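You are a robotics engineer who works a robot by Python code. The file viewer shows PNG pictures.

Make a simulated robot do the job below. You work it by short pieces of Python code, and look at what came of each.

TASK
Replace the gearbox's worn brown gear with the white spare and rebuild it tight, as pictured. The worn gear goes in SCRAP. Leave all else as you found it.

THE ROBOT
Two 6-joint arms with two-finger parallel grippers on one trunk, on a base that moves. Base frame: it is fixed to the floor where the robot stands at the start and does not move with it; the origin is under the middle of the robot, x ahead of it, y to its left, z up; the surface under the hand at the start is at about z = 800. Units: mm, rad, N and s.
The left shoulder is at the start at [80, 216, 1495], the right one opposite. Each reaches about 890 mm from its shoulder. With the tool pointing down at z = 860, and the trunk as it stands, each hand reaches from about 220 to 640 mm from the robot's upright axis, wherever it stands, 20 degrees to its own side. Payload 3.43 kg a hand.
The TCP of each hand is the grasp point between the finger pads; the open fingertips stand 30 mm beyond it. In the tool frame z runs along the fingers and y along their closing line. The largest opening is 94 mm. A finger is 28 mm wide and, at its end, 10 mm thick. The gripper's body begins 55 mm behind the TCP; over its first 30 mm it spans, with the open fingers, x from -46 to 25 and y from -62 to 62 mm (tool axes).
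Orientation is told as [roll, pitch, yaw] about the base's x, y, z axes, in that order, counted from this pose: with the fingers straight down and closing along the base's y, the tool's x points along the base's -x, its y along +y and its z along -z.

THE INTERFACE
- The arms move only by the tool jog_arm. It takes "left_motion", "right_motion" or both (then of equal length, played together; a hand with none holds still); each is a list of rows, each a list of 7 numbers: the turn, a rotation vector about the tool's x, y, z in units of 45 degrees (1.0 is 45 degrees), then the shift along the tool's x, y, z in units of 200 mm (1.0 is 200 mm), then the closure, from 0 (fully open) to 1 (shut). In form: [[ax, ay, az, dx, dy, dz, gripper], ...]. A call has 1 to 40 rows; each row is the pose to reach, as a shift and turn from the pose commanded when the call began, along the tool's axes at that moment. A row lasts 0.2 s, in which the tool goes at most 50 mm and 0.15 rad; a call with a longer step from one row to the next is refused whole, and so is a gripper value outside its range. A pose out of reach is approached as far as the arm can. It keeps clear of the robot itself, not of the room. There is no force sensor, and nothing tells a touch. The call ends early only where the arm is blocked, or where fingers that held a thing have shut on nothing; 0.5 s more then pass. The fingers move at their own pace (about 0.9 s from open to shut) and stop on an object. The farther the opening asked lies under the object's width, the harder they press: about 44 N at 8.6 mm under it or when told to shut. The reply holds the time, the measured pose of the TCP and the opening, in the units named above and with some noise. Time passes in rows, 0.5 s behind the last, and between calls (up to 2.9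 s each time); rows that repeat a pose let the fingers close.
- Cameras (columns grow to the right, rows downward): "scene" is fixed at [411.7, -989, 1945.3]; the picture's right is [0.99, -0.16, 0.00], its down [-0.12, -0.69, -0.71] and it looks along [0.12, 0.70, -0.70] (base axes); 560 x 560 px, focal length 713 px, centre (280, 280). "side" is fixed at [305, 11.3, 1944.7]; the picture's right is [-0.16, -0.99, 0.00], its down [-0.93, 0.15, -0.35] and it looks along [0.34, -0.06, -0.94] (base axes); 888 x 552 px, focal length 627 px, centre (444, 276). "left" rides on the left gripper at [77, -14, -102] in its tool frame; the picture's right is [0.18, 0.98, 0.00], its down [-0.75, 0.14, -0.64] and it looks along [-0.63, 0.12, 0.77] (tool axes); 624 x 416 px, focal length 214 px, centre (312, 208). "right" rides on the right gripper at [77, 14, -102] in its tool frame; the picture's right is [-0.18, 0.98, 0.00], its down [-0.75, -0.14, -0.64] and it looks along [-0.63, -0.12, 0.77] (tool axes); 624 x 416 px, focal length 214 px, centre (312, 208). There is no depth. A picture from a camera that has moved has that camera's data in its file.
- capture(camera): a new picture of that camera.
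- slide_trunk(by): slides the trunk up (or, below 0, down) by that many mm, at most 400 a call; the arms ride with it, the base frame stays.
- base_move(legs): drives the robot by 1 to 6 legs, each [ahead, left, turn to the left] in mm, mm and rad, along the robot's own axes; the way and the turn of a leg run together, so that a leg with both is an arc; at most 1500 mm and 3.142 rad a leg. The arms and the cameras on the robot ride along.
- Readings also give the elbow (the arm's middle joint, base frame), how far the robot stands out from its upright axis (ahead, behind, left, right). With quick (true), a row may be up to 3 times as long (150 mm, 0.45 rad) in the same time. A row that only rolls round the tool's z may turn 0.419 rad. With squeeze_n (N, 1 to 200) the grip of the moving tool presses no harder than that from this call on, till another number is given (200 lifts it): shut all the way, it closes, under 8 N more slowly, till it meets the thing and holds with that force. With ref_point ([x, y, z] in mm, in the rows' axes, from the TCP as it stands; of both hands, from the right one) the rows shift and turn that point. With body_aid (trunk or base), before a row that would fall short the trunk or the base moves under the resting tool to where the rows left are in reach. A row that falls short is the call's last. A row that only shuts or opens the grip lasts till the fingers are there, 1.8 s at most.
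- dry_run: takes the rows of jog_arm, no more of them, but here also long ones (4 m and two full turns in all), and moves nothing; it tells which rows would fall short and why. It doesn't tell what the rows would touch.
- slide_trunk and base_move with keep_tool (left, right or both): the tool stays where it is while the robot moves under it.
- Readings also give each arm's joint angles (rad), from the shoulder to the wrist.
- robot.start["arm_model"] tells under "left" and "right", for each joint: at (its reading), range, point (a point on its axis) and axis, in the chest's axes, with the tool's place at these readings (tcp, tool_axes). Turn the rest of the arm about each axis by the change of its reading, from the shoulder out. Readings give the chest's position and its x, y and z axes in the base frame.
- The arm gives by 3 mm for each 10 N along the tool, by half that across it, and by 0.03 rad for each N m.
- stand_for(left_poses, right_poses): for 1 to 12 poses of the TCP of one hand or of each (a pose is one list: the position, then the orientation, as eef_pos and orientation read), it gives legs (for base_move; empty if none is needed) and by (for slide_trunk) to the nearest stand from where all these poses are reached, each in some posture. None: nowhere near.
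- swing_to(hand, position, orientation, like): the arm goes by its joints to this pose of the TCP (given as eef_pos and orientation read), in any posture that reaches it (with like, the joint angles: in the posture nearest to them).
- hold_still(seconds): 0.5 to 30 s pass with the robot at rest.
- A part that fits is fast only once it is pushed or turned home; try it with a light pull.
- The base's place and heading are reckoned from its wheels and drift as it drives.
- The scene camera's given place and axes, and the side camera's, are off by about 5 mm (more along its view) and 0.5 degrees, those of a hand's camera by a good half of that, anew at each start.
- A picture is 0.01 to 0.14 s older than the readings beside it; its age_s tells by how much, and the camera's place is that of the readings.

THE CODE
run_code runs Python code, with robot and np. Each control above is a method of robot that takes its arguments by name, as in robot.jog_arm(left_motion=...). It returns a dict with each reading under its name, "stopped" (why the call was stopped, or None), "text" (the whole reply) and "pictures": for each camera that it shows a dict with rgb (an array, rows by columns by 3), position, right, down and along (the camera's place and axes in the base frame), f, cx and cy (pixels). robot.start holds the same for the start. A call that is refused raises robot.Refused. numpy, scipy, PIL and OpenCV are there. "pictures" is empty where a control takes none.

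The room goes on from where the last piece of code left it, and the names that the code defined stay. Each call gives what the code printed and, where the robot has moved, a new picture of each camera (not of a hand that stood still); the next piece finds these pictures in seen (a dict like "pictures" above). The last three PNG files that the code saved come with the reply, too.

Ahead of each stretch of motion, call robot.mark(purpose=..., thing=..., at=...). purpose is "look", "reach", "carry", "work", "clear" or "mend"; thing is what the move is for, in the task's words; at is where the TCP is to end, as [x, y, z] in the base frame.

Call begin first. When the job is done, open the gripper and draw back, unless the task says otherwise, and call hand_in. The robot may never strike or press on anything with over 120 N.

Request:
begin()

```text
The code runs in /workdir/runs/start0.
time: 0.0
left_eef_pos: [589.1, 7.7, 1086.5]
left_orientation: [-0.001, 0.0, 0.0]
left_gripper_width: 94.0
left_joint angles: [-0.387, 0.609, 0.0, 1.309, 0.0, -1.918, 0.386]
left_elbow: [299.9, 126.7, 1216.0]
right_eef_pos: [421.6, -321.4, 1028.9]
right_orientation: [0.0, 0.0, -0.001]
right_gripper_width: 94.0
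right_joint angles: [0.3, 0.045, 0.0, 1.96, 0.0, -2.005, -0.3]
right_elbow: [130.1, -230.6, 1135.7]
trunk travel left (down, up): [-826.0, 14.0]
robot x, y, heading: [-0.3, 0.2, 0.005]
stands out: [638.0, 332.0, 307.0, 383.0]
chest position: [0.1, 0.5, 1495.1]
chest axes: [[1.0, 0.0, -0.0002], [0.0, 1.0, 0.0001], [0.0002, -0.0001, 1.0]]
at 0 s; pictures: scene, right, left, side
```

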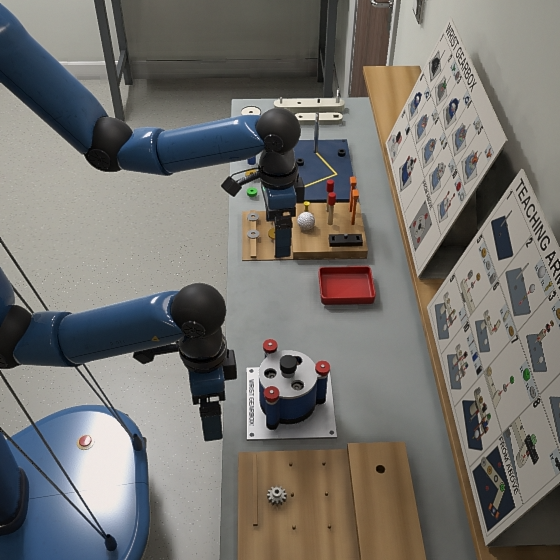

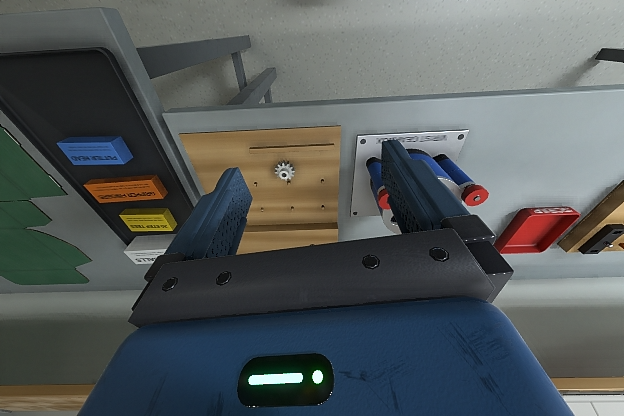

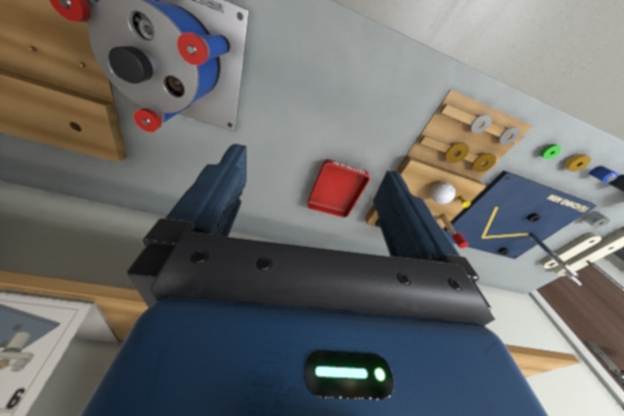

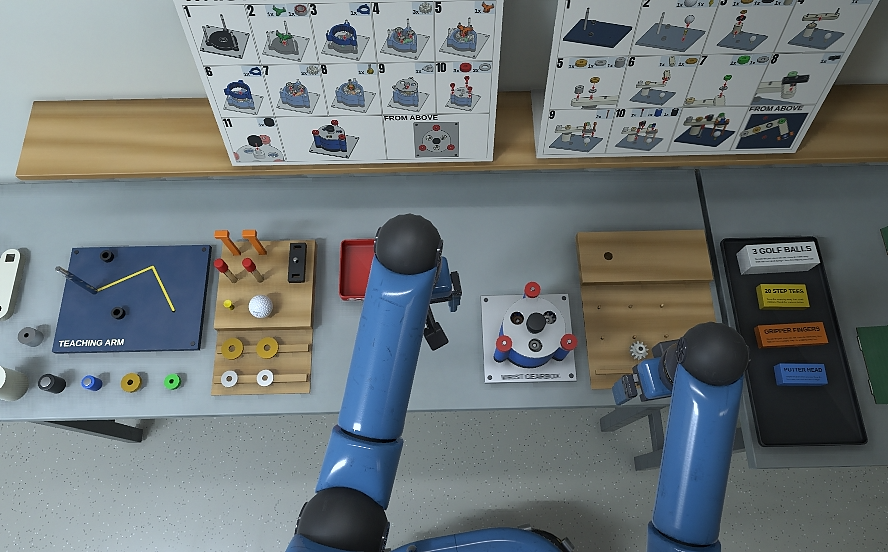

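```python
from PIL import Image
import cv2
print(robot.start.keys())
P=robot.start['pictures']
for k in P: print(k,{a:(b if a!='rgb' else b.shape) for a,b in P[k].items()})
def crop(p,x0,y0,x1,y1,s,name):
    im=Image.fromarray(p['rgb'] if isinstance(p,dict) else p).crop((x0,y0,x1,y1)); im=im.resize((int(im.width*s),int(im.height*s)),Image.LANCZOS); im.save(name)
crop(P['side'],170,0,510,170,5,'a.png')
crop(P['side'],460,220,730,400,5,'b.png')
crop(P['scene'],220,320,440,560,5,'c.png')
print(robot.start['arm_model'])
```

```text
dict_keys(['stopped', 'text', 'time', 'left_eef_pos', 'left_orientation', 'left_gripper_width', 'left_joint angles', 'left_elbow', 'right_eef_pos', 'right_orientation', 'right_gripper_width', 'right_joint angles', 'right_elbow', 'trunk travel left (down, up)', 'robot x, y, heading', 'stands out', 'chest position', 'chest axes', 'pictures', 'arm_model'])
scene {'position': array([ 411.7, -989. , 1945.3]), 'right': array([ 0.9865, -0.164 ,  0.    ]), 'down': array([-0.115 , -0.6915, -0.7132]), 'along': array([ 0.117 ,  0.7035, -0.701 ]), 'f': 712.8, 'cx': 280.0, 'cy': 280.0, 'age_s': 0.105, 'rgb': (560, 560, 3)}
right {'position': array([ 344.6, -305.7, 1132.5]), 'right': array([ 1.839e-01,  9.830e-01, -2.000e-04]), 'down': array([ 0.7535, -0.1408,  0.6422]), 'along': array([ 0.6312, -0.1183, -0.7666]), 'f': 214.1, 'cx': 312.0, 'cy': 208.0, 'age_s': 0.095, 'rgb': (416, 624, 3)}
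left {'position': array([ 511.5,   -6.8, 1188.3]), 'right': array([-0.1839,  0.983 ,  0.0017]), 'down': array([0.7531, 0.1397, 0.6429]), 'along': array([ 0.6318,  0.1195, -0.7659]), 'f': 214.1, 'cx': 312.0, 'cy': 208.0, 'age_s': 0.092, 'rgb': (416, 624, 3)}
side {'position': array([ 305. ,   11.3, 1944.7]), 'right': array([-0.1588, -0.9873,  0.    ]), 'down': array([-0.9251,  0.1488, -0.3493]), 'along': array([ 0.3449, -0.0555, -0.937 ]), 'f': 627.1, 'cx': 444.0, 'cy': 276.0, 'age_s': 0.1, 'rgb': (552, 888, 3)}
{'left': {'at': [-0.38694, 0.6086, 0.0, 1.30882, -0.00017, -1.91759, 0.38642], 'range': [[-1.8675, 1.8675], [-1.15192, 2.16421], [0.0, 0.0], [0.03491, 2.56563], [-2.86234, 2.86234], [-2.00713, 2.00713], [-3.00197, 3.00197]], 'point': [[79.6, 215.7, 102.1], [79.7, 215.7, 0.2], [137.2, 192.3, -89.0], [299.7, 126.1, -275.9], [399.9, 85.2, -276.2], [588.0, 8.6, -202.8], [588.0, 8.6, -272.8]], 'axis': [[-0.0002, 0.0001, 1.0], [-0.3773, -0.9261, 0.0], [0.0, 0.0, 0.0], [-0.3773, -0.9261, 0.0], [-0.8709, 0.3549, -0.3399], [-0.3773, -0.9261, -0.0002], [-0.0002, -0.0002, 1.0]], 'slides': [False, False, False, False, False, False, False], 'tcp': [588.0, 8.6, -407.8], 'tool_axes': [[-1.0, 0.0004, -0.0002], [0.0004, 1.0, 0.0002], [0.0002, 0.0002, -1.0]]}, 'right': {'at': [0.30055, 0.0452, 0.0, 1.96053, 0.00035, -2.00556, -0.29967], 'range': [[-1.8675, 1.8675], [-1.15192, 2.16421], [0.0, 0.0], [0.03491, 2.56563], [-2.86234, 2.86234], [-2.00713, 2.00713], [-3.00197, 3.00197]], 'point': [[79.6, -215.5, 102.1], [79.7, -215.5, 0.2], [84.4, -217.0, -108.4], [130.7, -231.3, -360.1], [233.6, -263.2, -350.9], [420.6, -321.2, -259.9], [420.7, -321.2, -329.9]], 'axis': [[0.0002, -0.0001, -1.0], [-0.2961, -0.9552, 0.0], [0.0, 0.0, 0.0], [-0.2961, -0.9552, 0.0], [0.8662, -0.2685, 0.4215],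 [-0.2959, -0.9552, -0.0003], [0.0004, 0.0002, -1.0]], 'slides': [False, False, False, False, False, False, False], 'tcp': [420.7, -321.2, -464.9], 'tool_axes': [[-1.0, 0.0007, -0.0004], [0.0007, 1.0, 0.0002], [0.0004, 0.0002, -1.0]]}}
at 0 s; pictures: a.png, b.png, c.png
```

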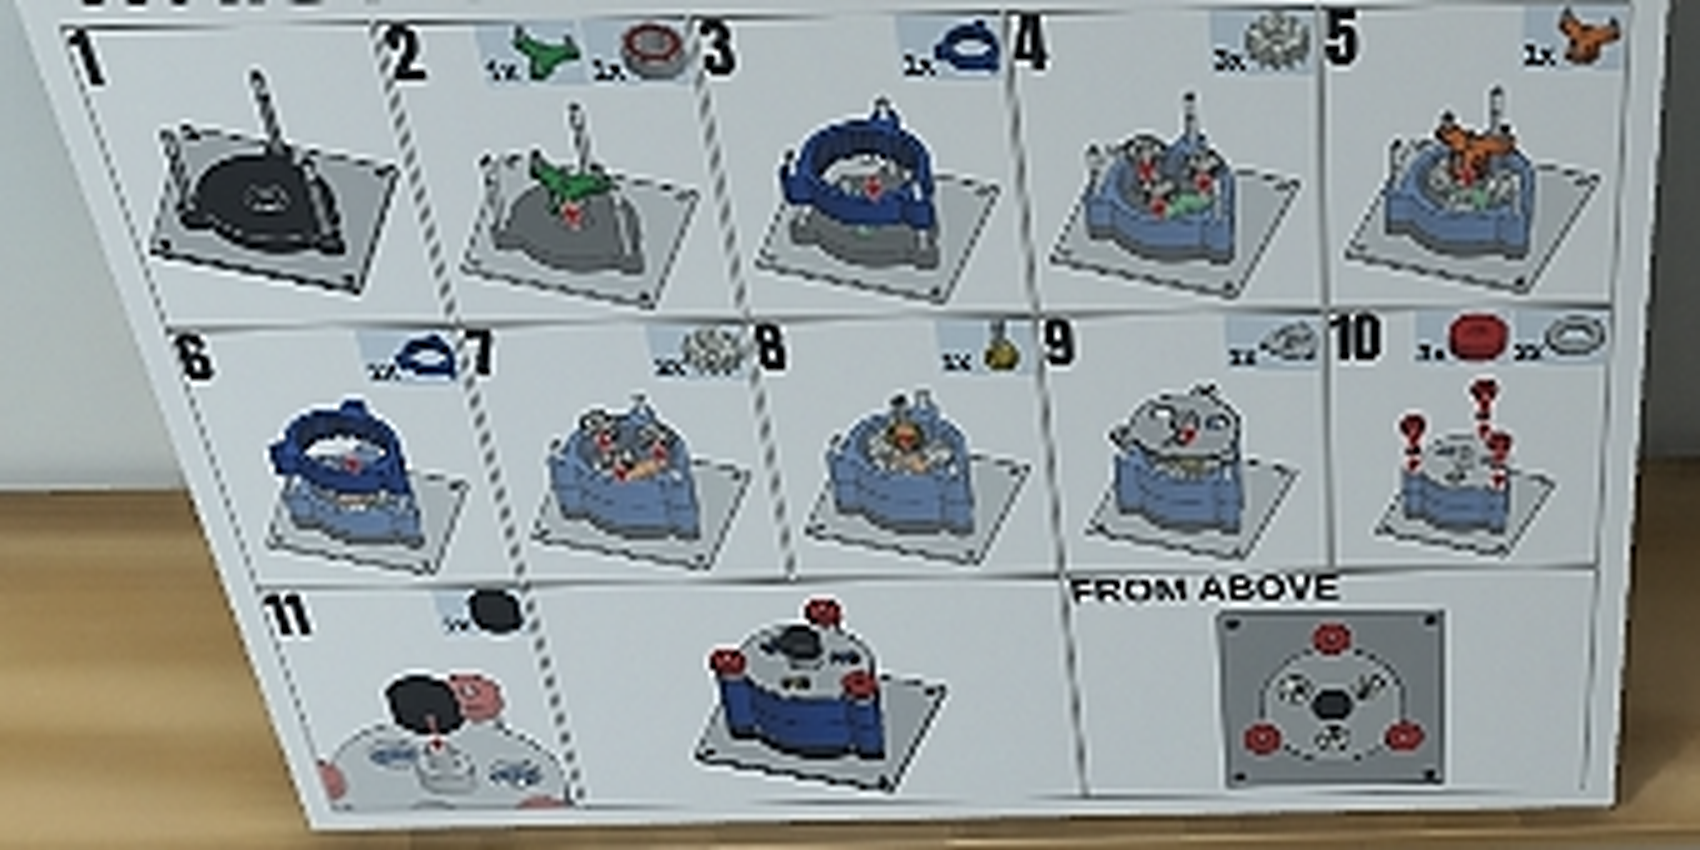

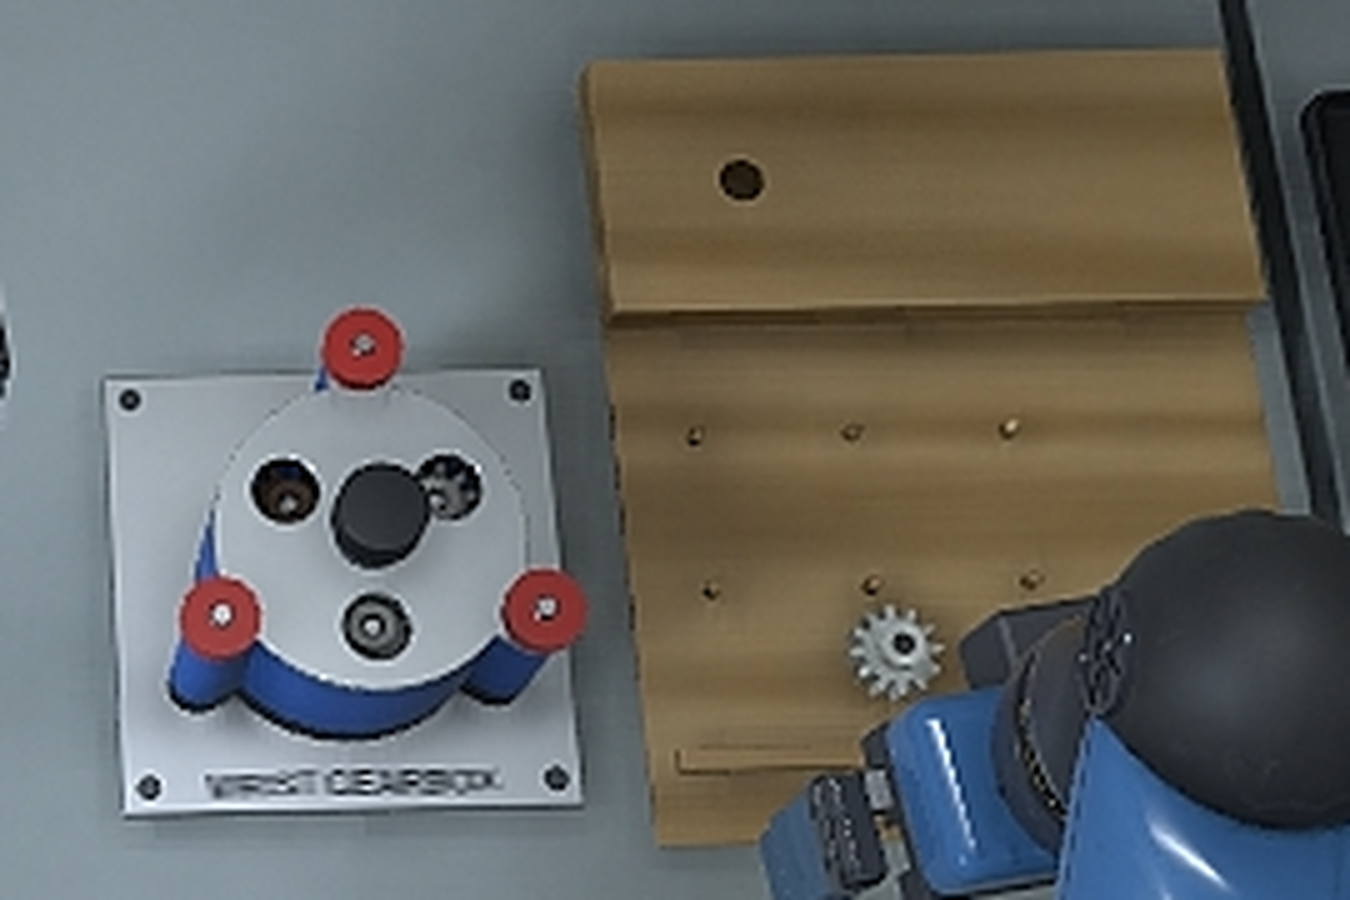

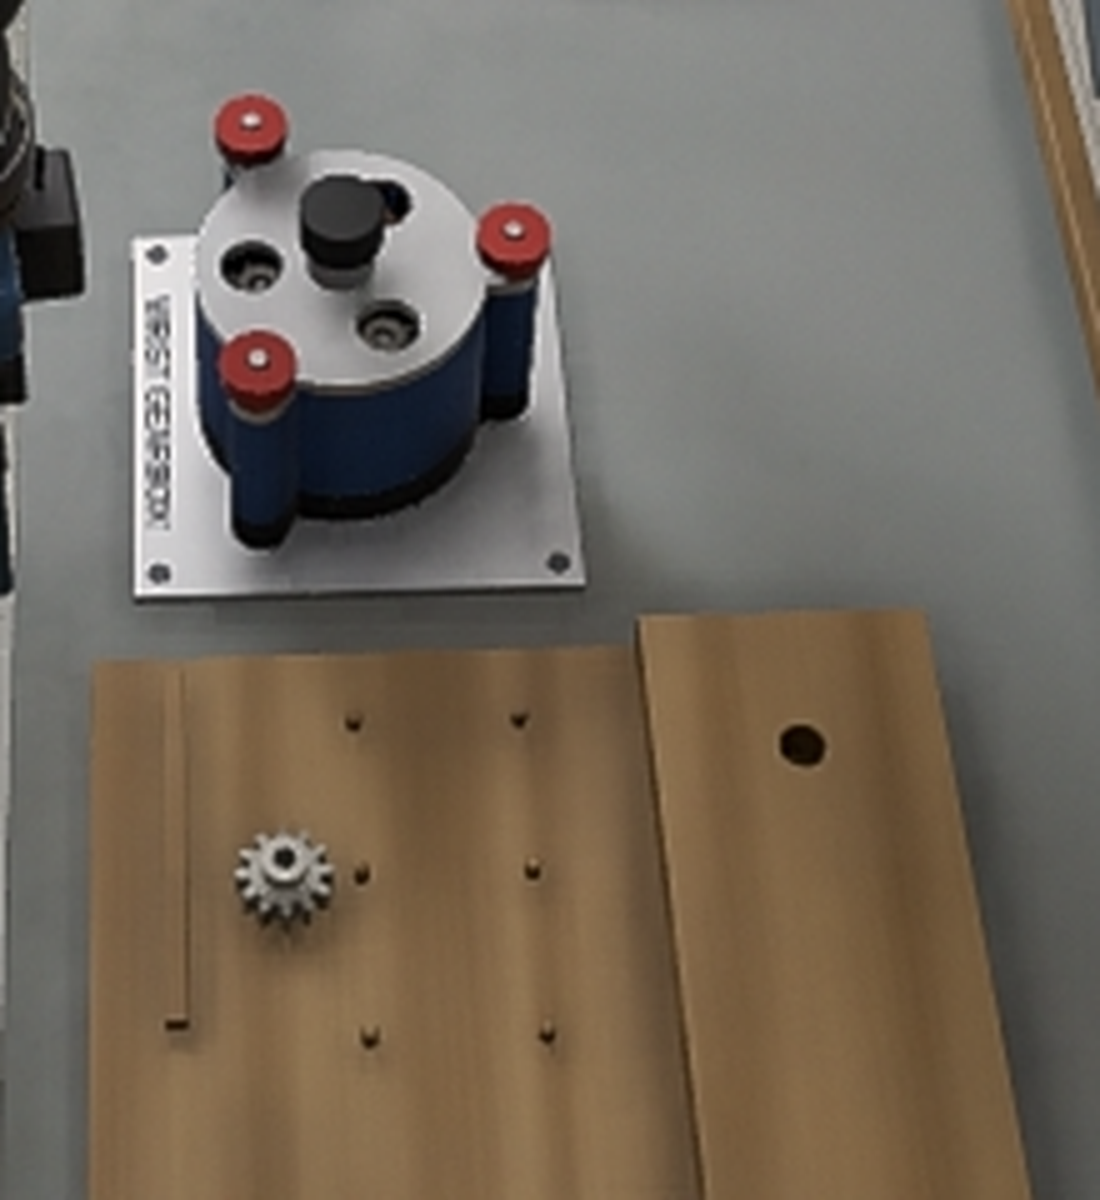

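```python
def avg(cam,n=8):
    ims=[]
    for i in range(n):
        r=robot.capture(camera=cam); p=r['pictures'][cam]; ims.append(p['rgb'].astype(np.float32))
    p=dict(p); p['rgb']=np.clip(np.mean(ims,0),0,255).round().astype(np.uint8); return p
S0=avg('side'); C0=avg('scene'); R0=avg('right'); L0=avg('left')
crop(S0,370,55,500,165,11,'a.png')
crop(S0,210,55,380,165,9,'b.png')
crop(C0,380,10,520,280,5,'c.png')
```

```text
at 0 s; pictures: a.png, b.png, c.png
```

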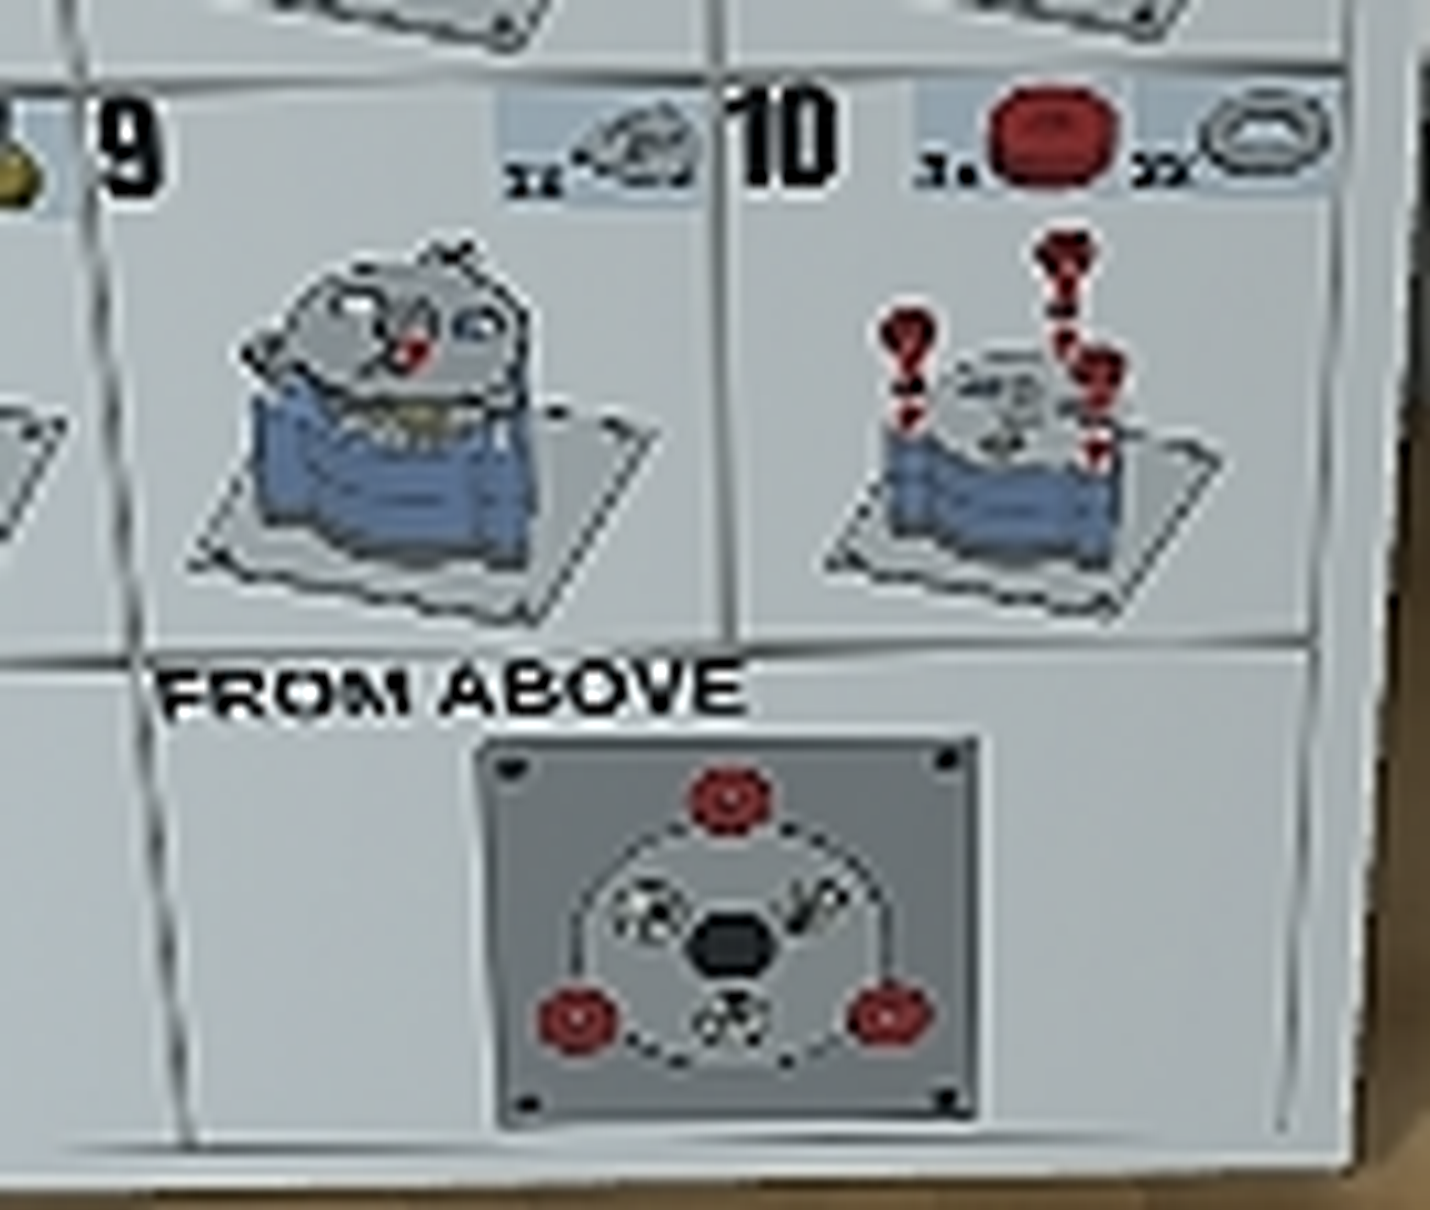

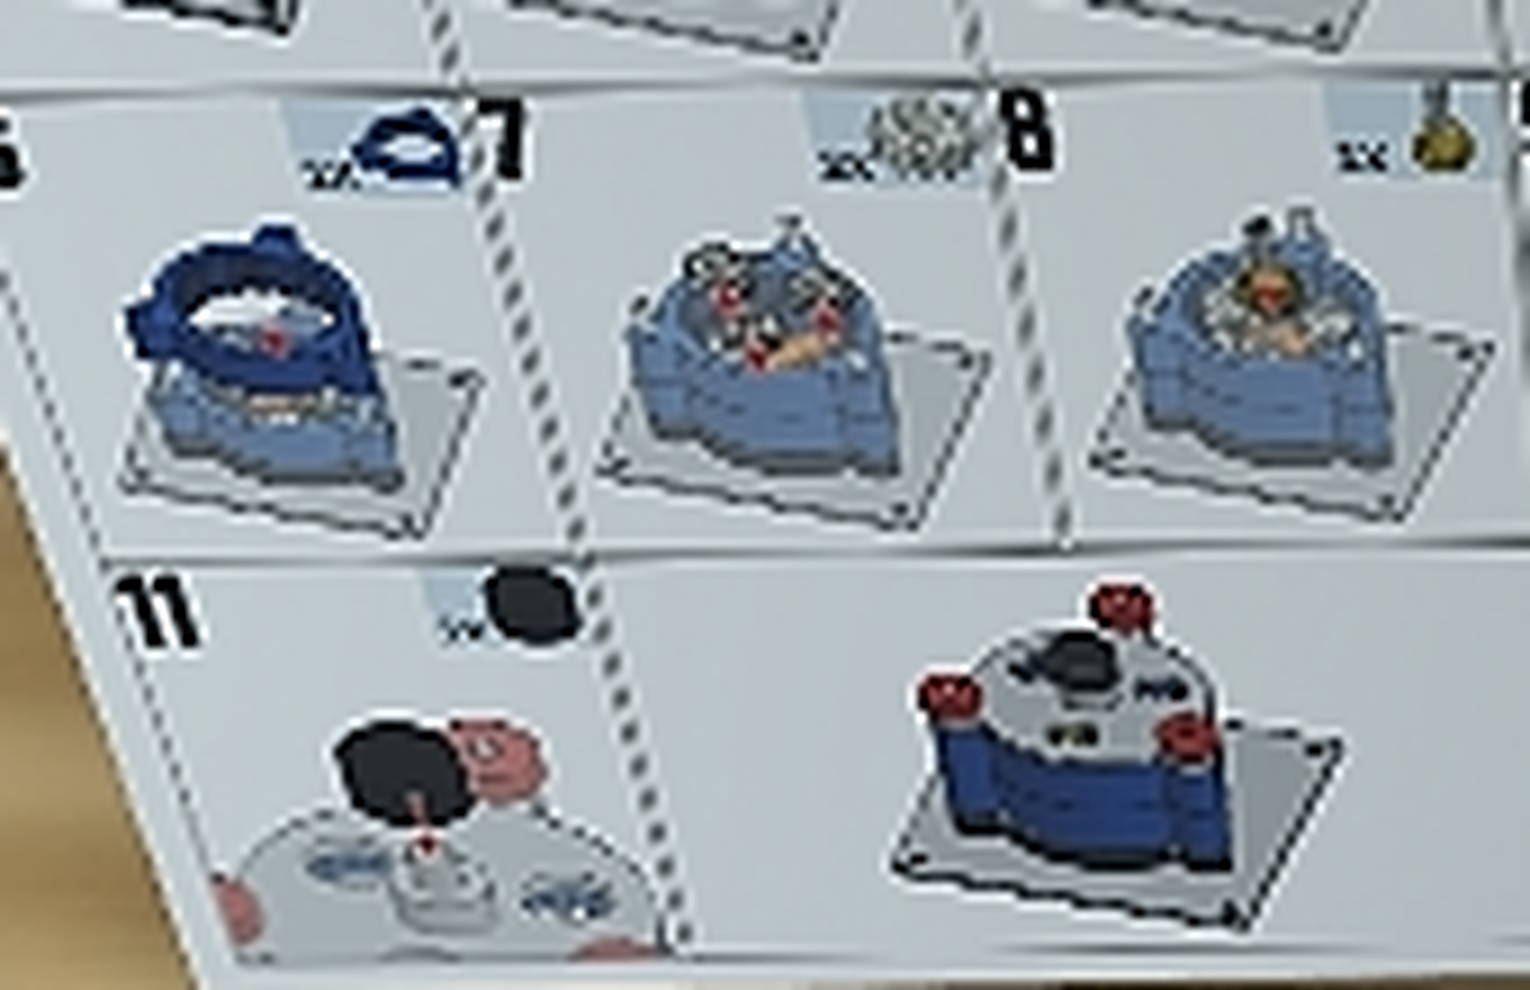

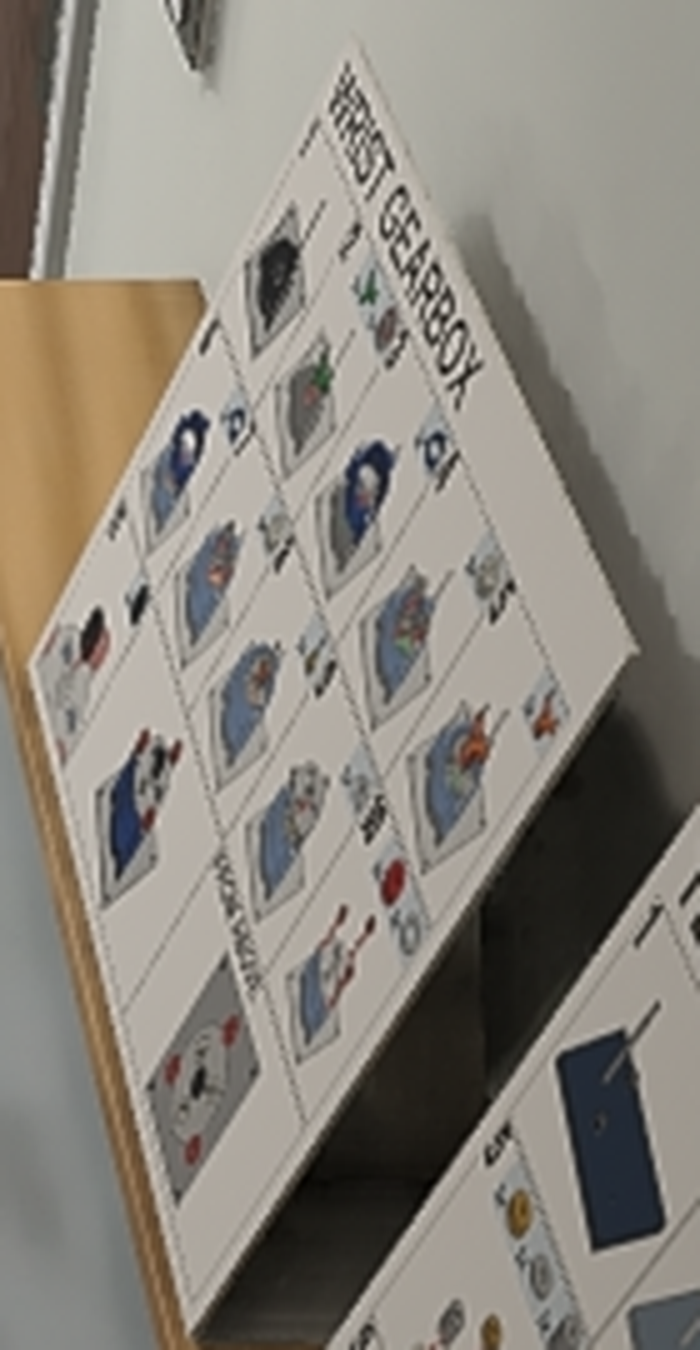

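```python
crop(S0,475,275,590,390,11,'a.png')
crop(C0,240,330,345,445,11,'b.png')
crop(L0,30,0,270,150,6,'c.png')
```

```text
at 0 s; pictures: a.png, b.png, c.png
```

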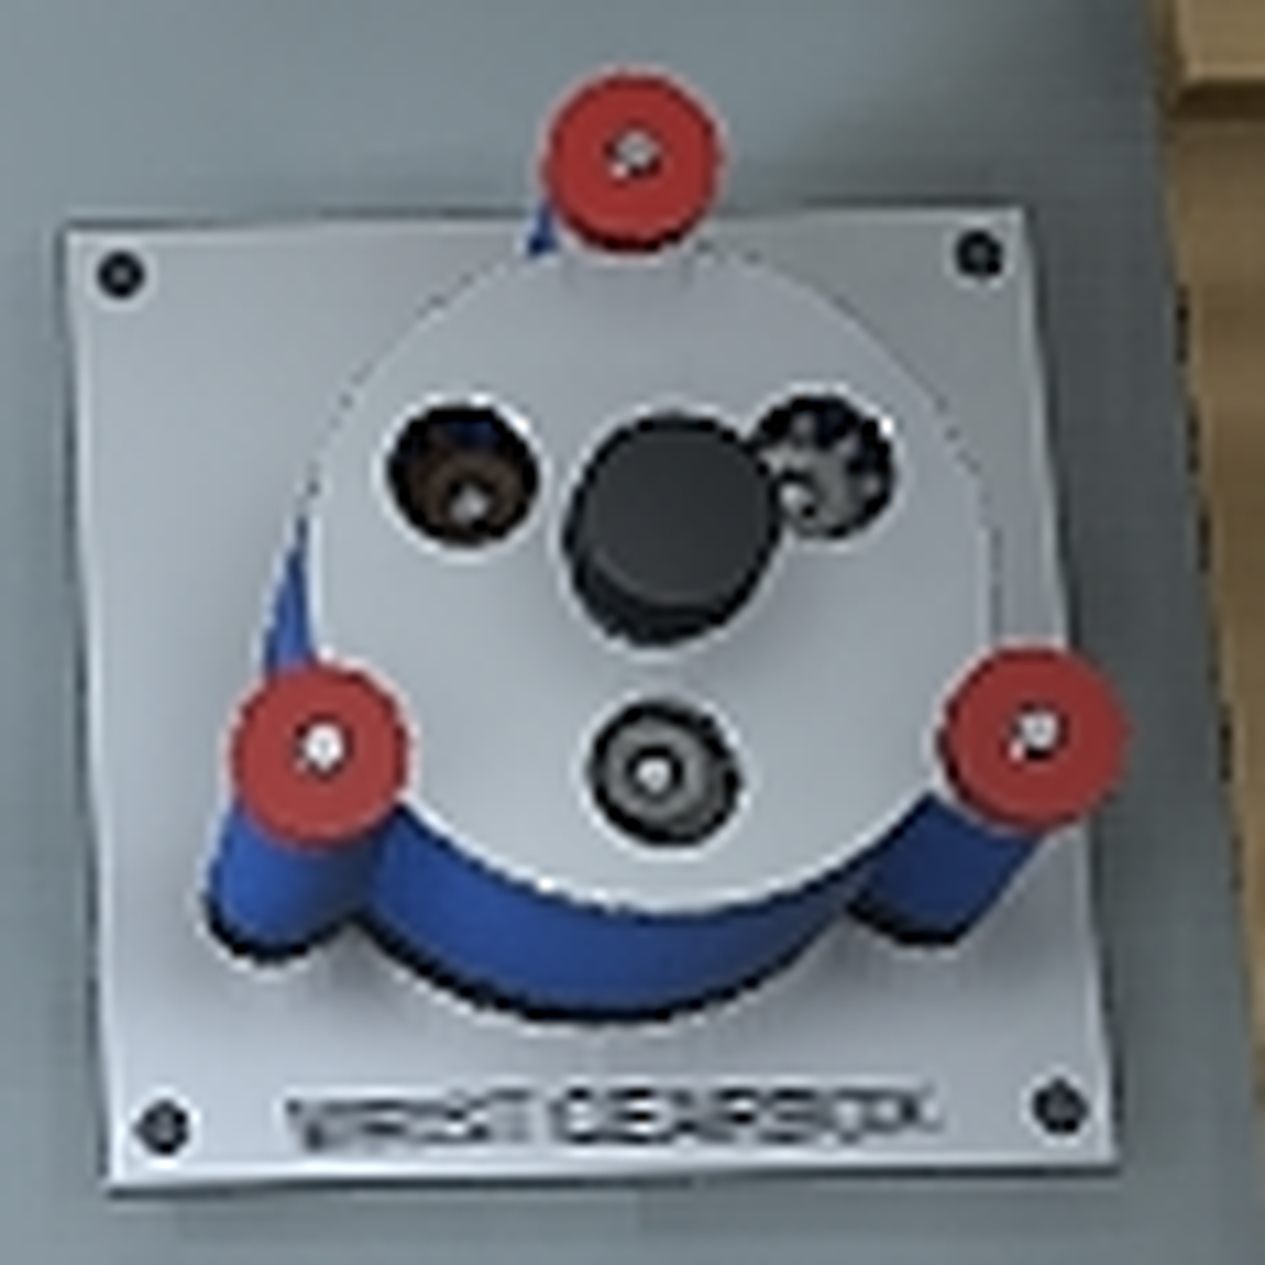

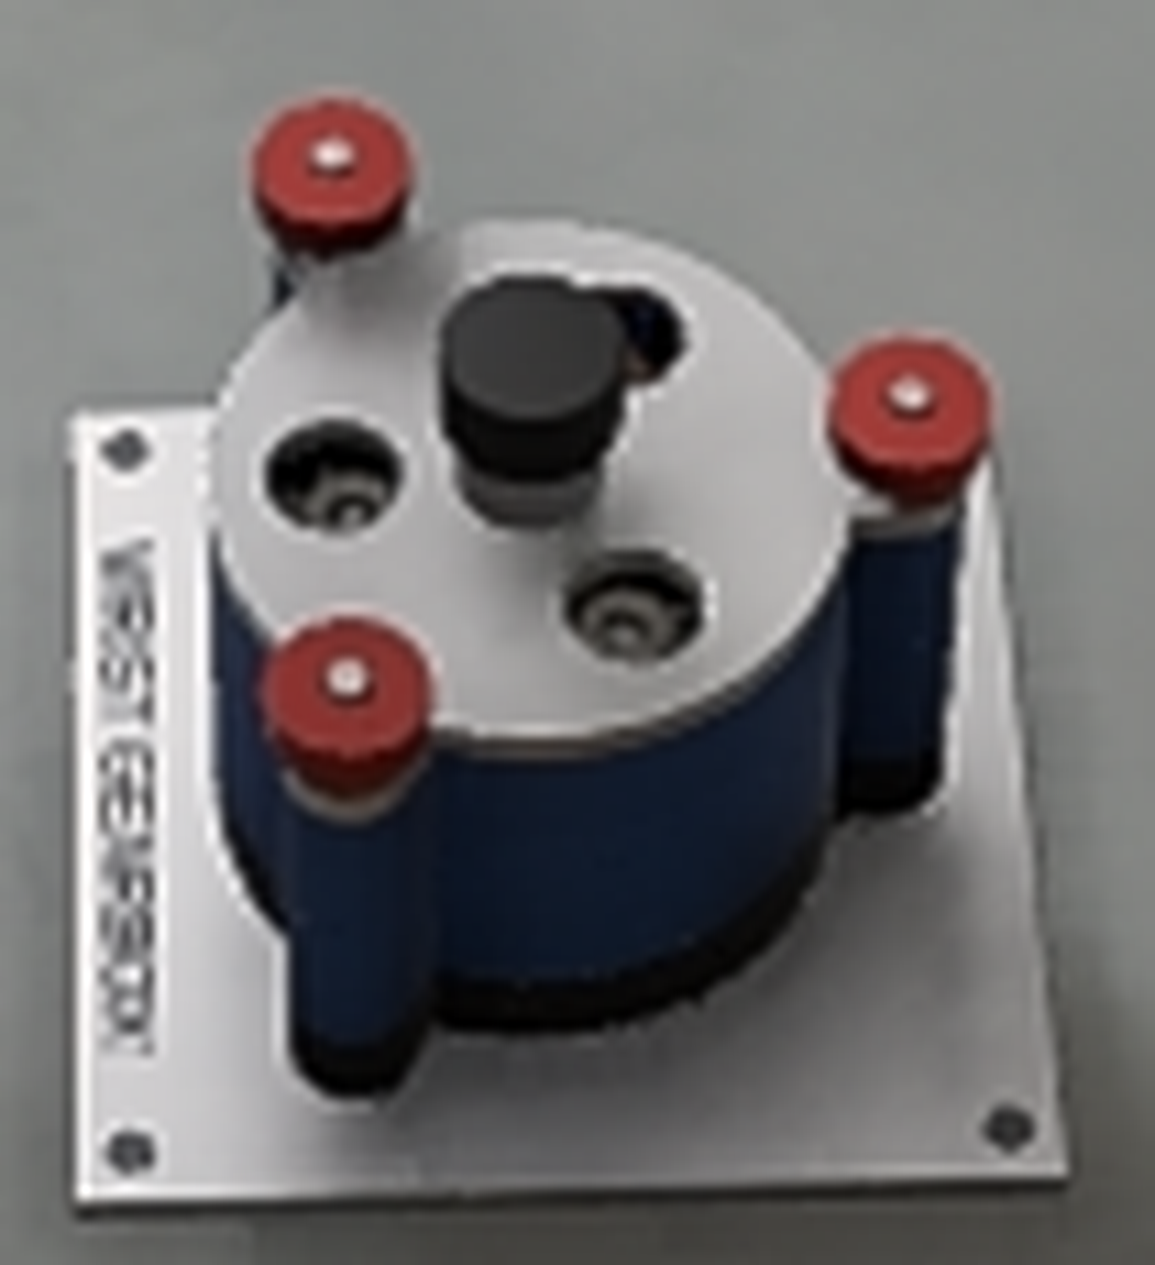

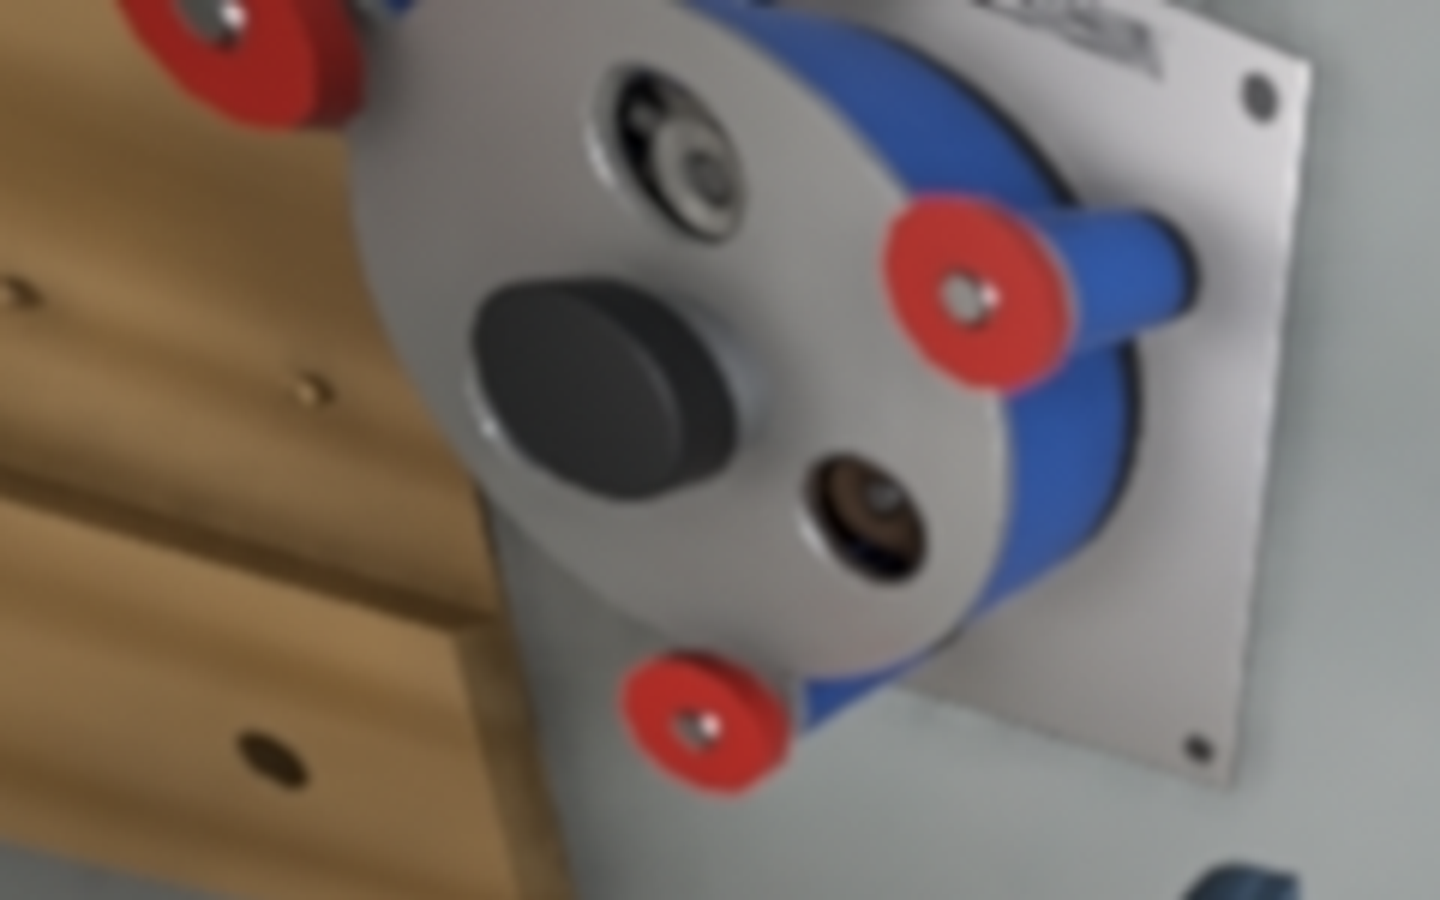

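```python
from scipy.spatial.transform import Rotation as Rot
from scipy.optimize import least_squares
np.set_printoptions(precision=2,suppress=True,linewidth=160)
def ray(p,u,v):
    d=np.array(p['along'])+np.array(p['right'])*(u-p['cx'])/p['f']+np.array(p['down'])*(v-p['cy'])/p['f']
    return np.array(p['position'],float),d/np.linalg.norm(d)
def proj(p,X):
    d=np.asarray(X,float)-p['position']; z=d@p['along']
    return np.stack([p['cx']+p['f']*(d@p['right'])/z,p['cy']+p['f']*(d@p['down'])/z],-1)
def tri(obs):
    A=np.zeros((3,3));b=np.zeros(3)
    for p,(u,v) in obs:
        o,d=ray(p,u,v);M=np.eye(3)-np.outer(d,d);A+=M;b+=M@o
    X=np.linalg.solve(A,b)
    return X,[proj(p,X)-np.array(uv) for p,uv in obs]
def onz(p,u,v,z):
    o,d=ray(p,u,v); return o+d*(z-o[2])/d[2]
def cc(x0,y0,s): return lambda X,Y:(x0+X/s,y0+Y/s)
s=cc(475,275,11);c=cc(240,330,11);l=cc(30,0,6)
pts={'A':[(S0,s(636,150)),(C0,c(908,392)),(L0,l(693,727))],
'B':[(S0,s(323,745)),(C0,c(333,152)),(L0,l(962,297))],
'C':[(S0,s(1037,730)),(C0,c(347,677)),(L0,l(205,10))],
'K':[(S0,s(677,510)),(C0,c(533,345)),(L0,l(578,388))],
'sNL':[(S0,s(163,1126)),(C0,c(122,450)),(L0,l(1260,97))],
'sNR':[(S0,s(1060,1107)),(C0,c(131,1152))],
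'sFR':[(S0,s(980,255)),(C0,c(1009,1127))],
'sFL':[(S0,s(120,274)),(L0,l(1198,748))],
'wN':[(S0,s(665,772)),(C0,c(333,476)),(L0,l(665,152))],
'wR':[(S0,s(820,467)),(C0,c(633,605))],
'wB':[(S0,s(464,474)),(L0,l(863,517))]}
for k,o in pts.items(): print(k,*tri(o))
crop(R0,340,115,510,245,8,'a.png')
crop(R0,170,110,350,265,8,'b.png')
crop(S0,570,222,730,402,8,'c.png')
```

```text
A [ 630.24 -193.18  920.89] [array([-1.81,  2.6 ]), array([ 3.98, -0.79]), array([-4.33, -3.39])]
B [ 544.78 -126.69  920.98] [array([-1.72,  2.12]), array([ 4.34, -0.55]), array([-4.33, -7.1 ])]
C [ 530.05 -235.07  917.97] [array([-1.74,  2.38]), array([ 4.57, -0.07]), array([-7.38, -8.02])]
K [ 568.41 -184.98  934.86] [array([-1.61,  2.42]), array([ 4.09, -0.48]), array([-5.13, -5.33])]
sNL [ 510.26 -102.86  816.6 ] [array([-1.52,  2.13]), array([ 4.87, -0.5 ]), array([-2.53, -7.25])]
sNR [ 487.02 -252.29  820.88] [array([0.97, 2.96]), array([ 2.88, -0.91])]
sFR [ 632.82 -271.97  821.93] [array([0.79, 2.66]), array([ 2.66, -1.03])]
sFL [ 667.94 -128.08  795.97] [array([-0.44, -0.7 ]), array([-0.37, -0.87])]
wN [ 536.3  -181.01  901.61] [array([-1.52,  2.32]), array([ 4.53, -0.39]), array([-4.87, -7.02])]
wR [ 577.19 -217.92  907.32] [array([0.9 , 2.99]), array([ 2.8 , -1.05])]
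wB [ 597.28 -166.13  884.5 ] [array([-0.04, -0.32]), array([-0.06, -0.45])]
at 0 s; pictures: a.png, b.png, c.png
```

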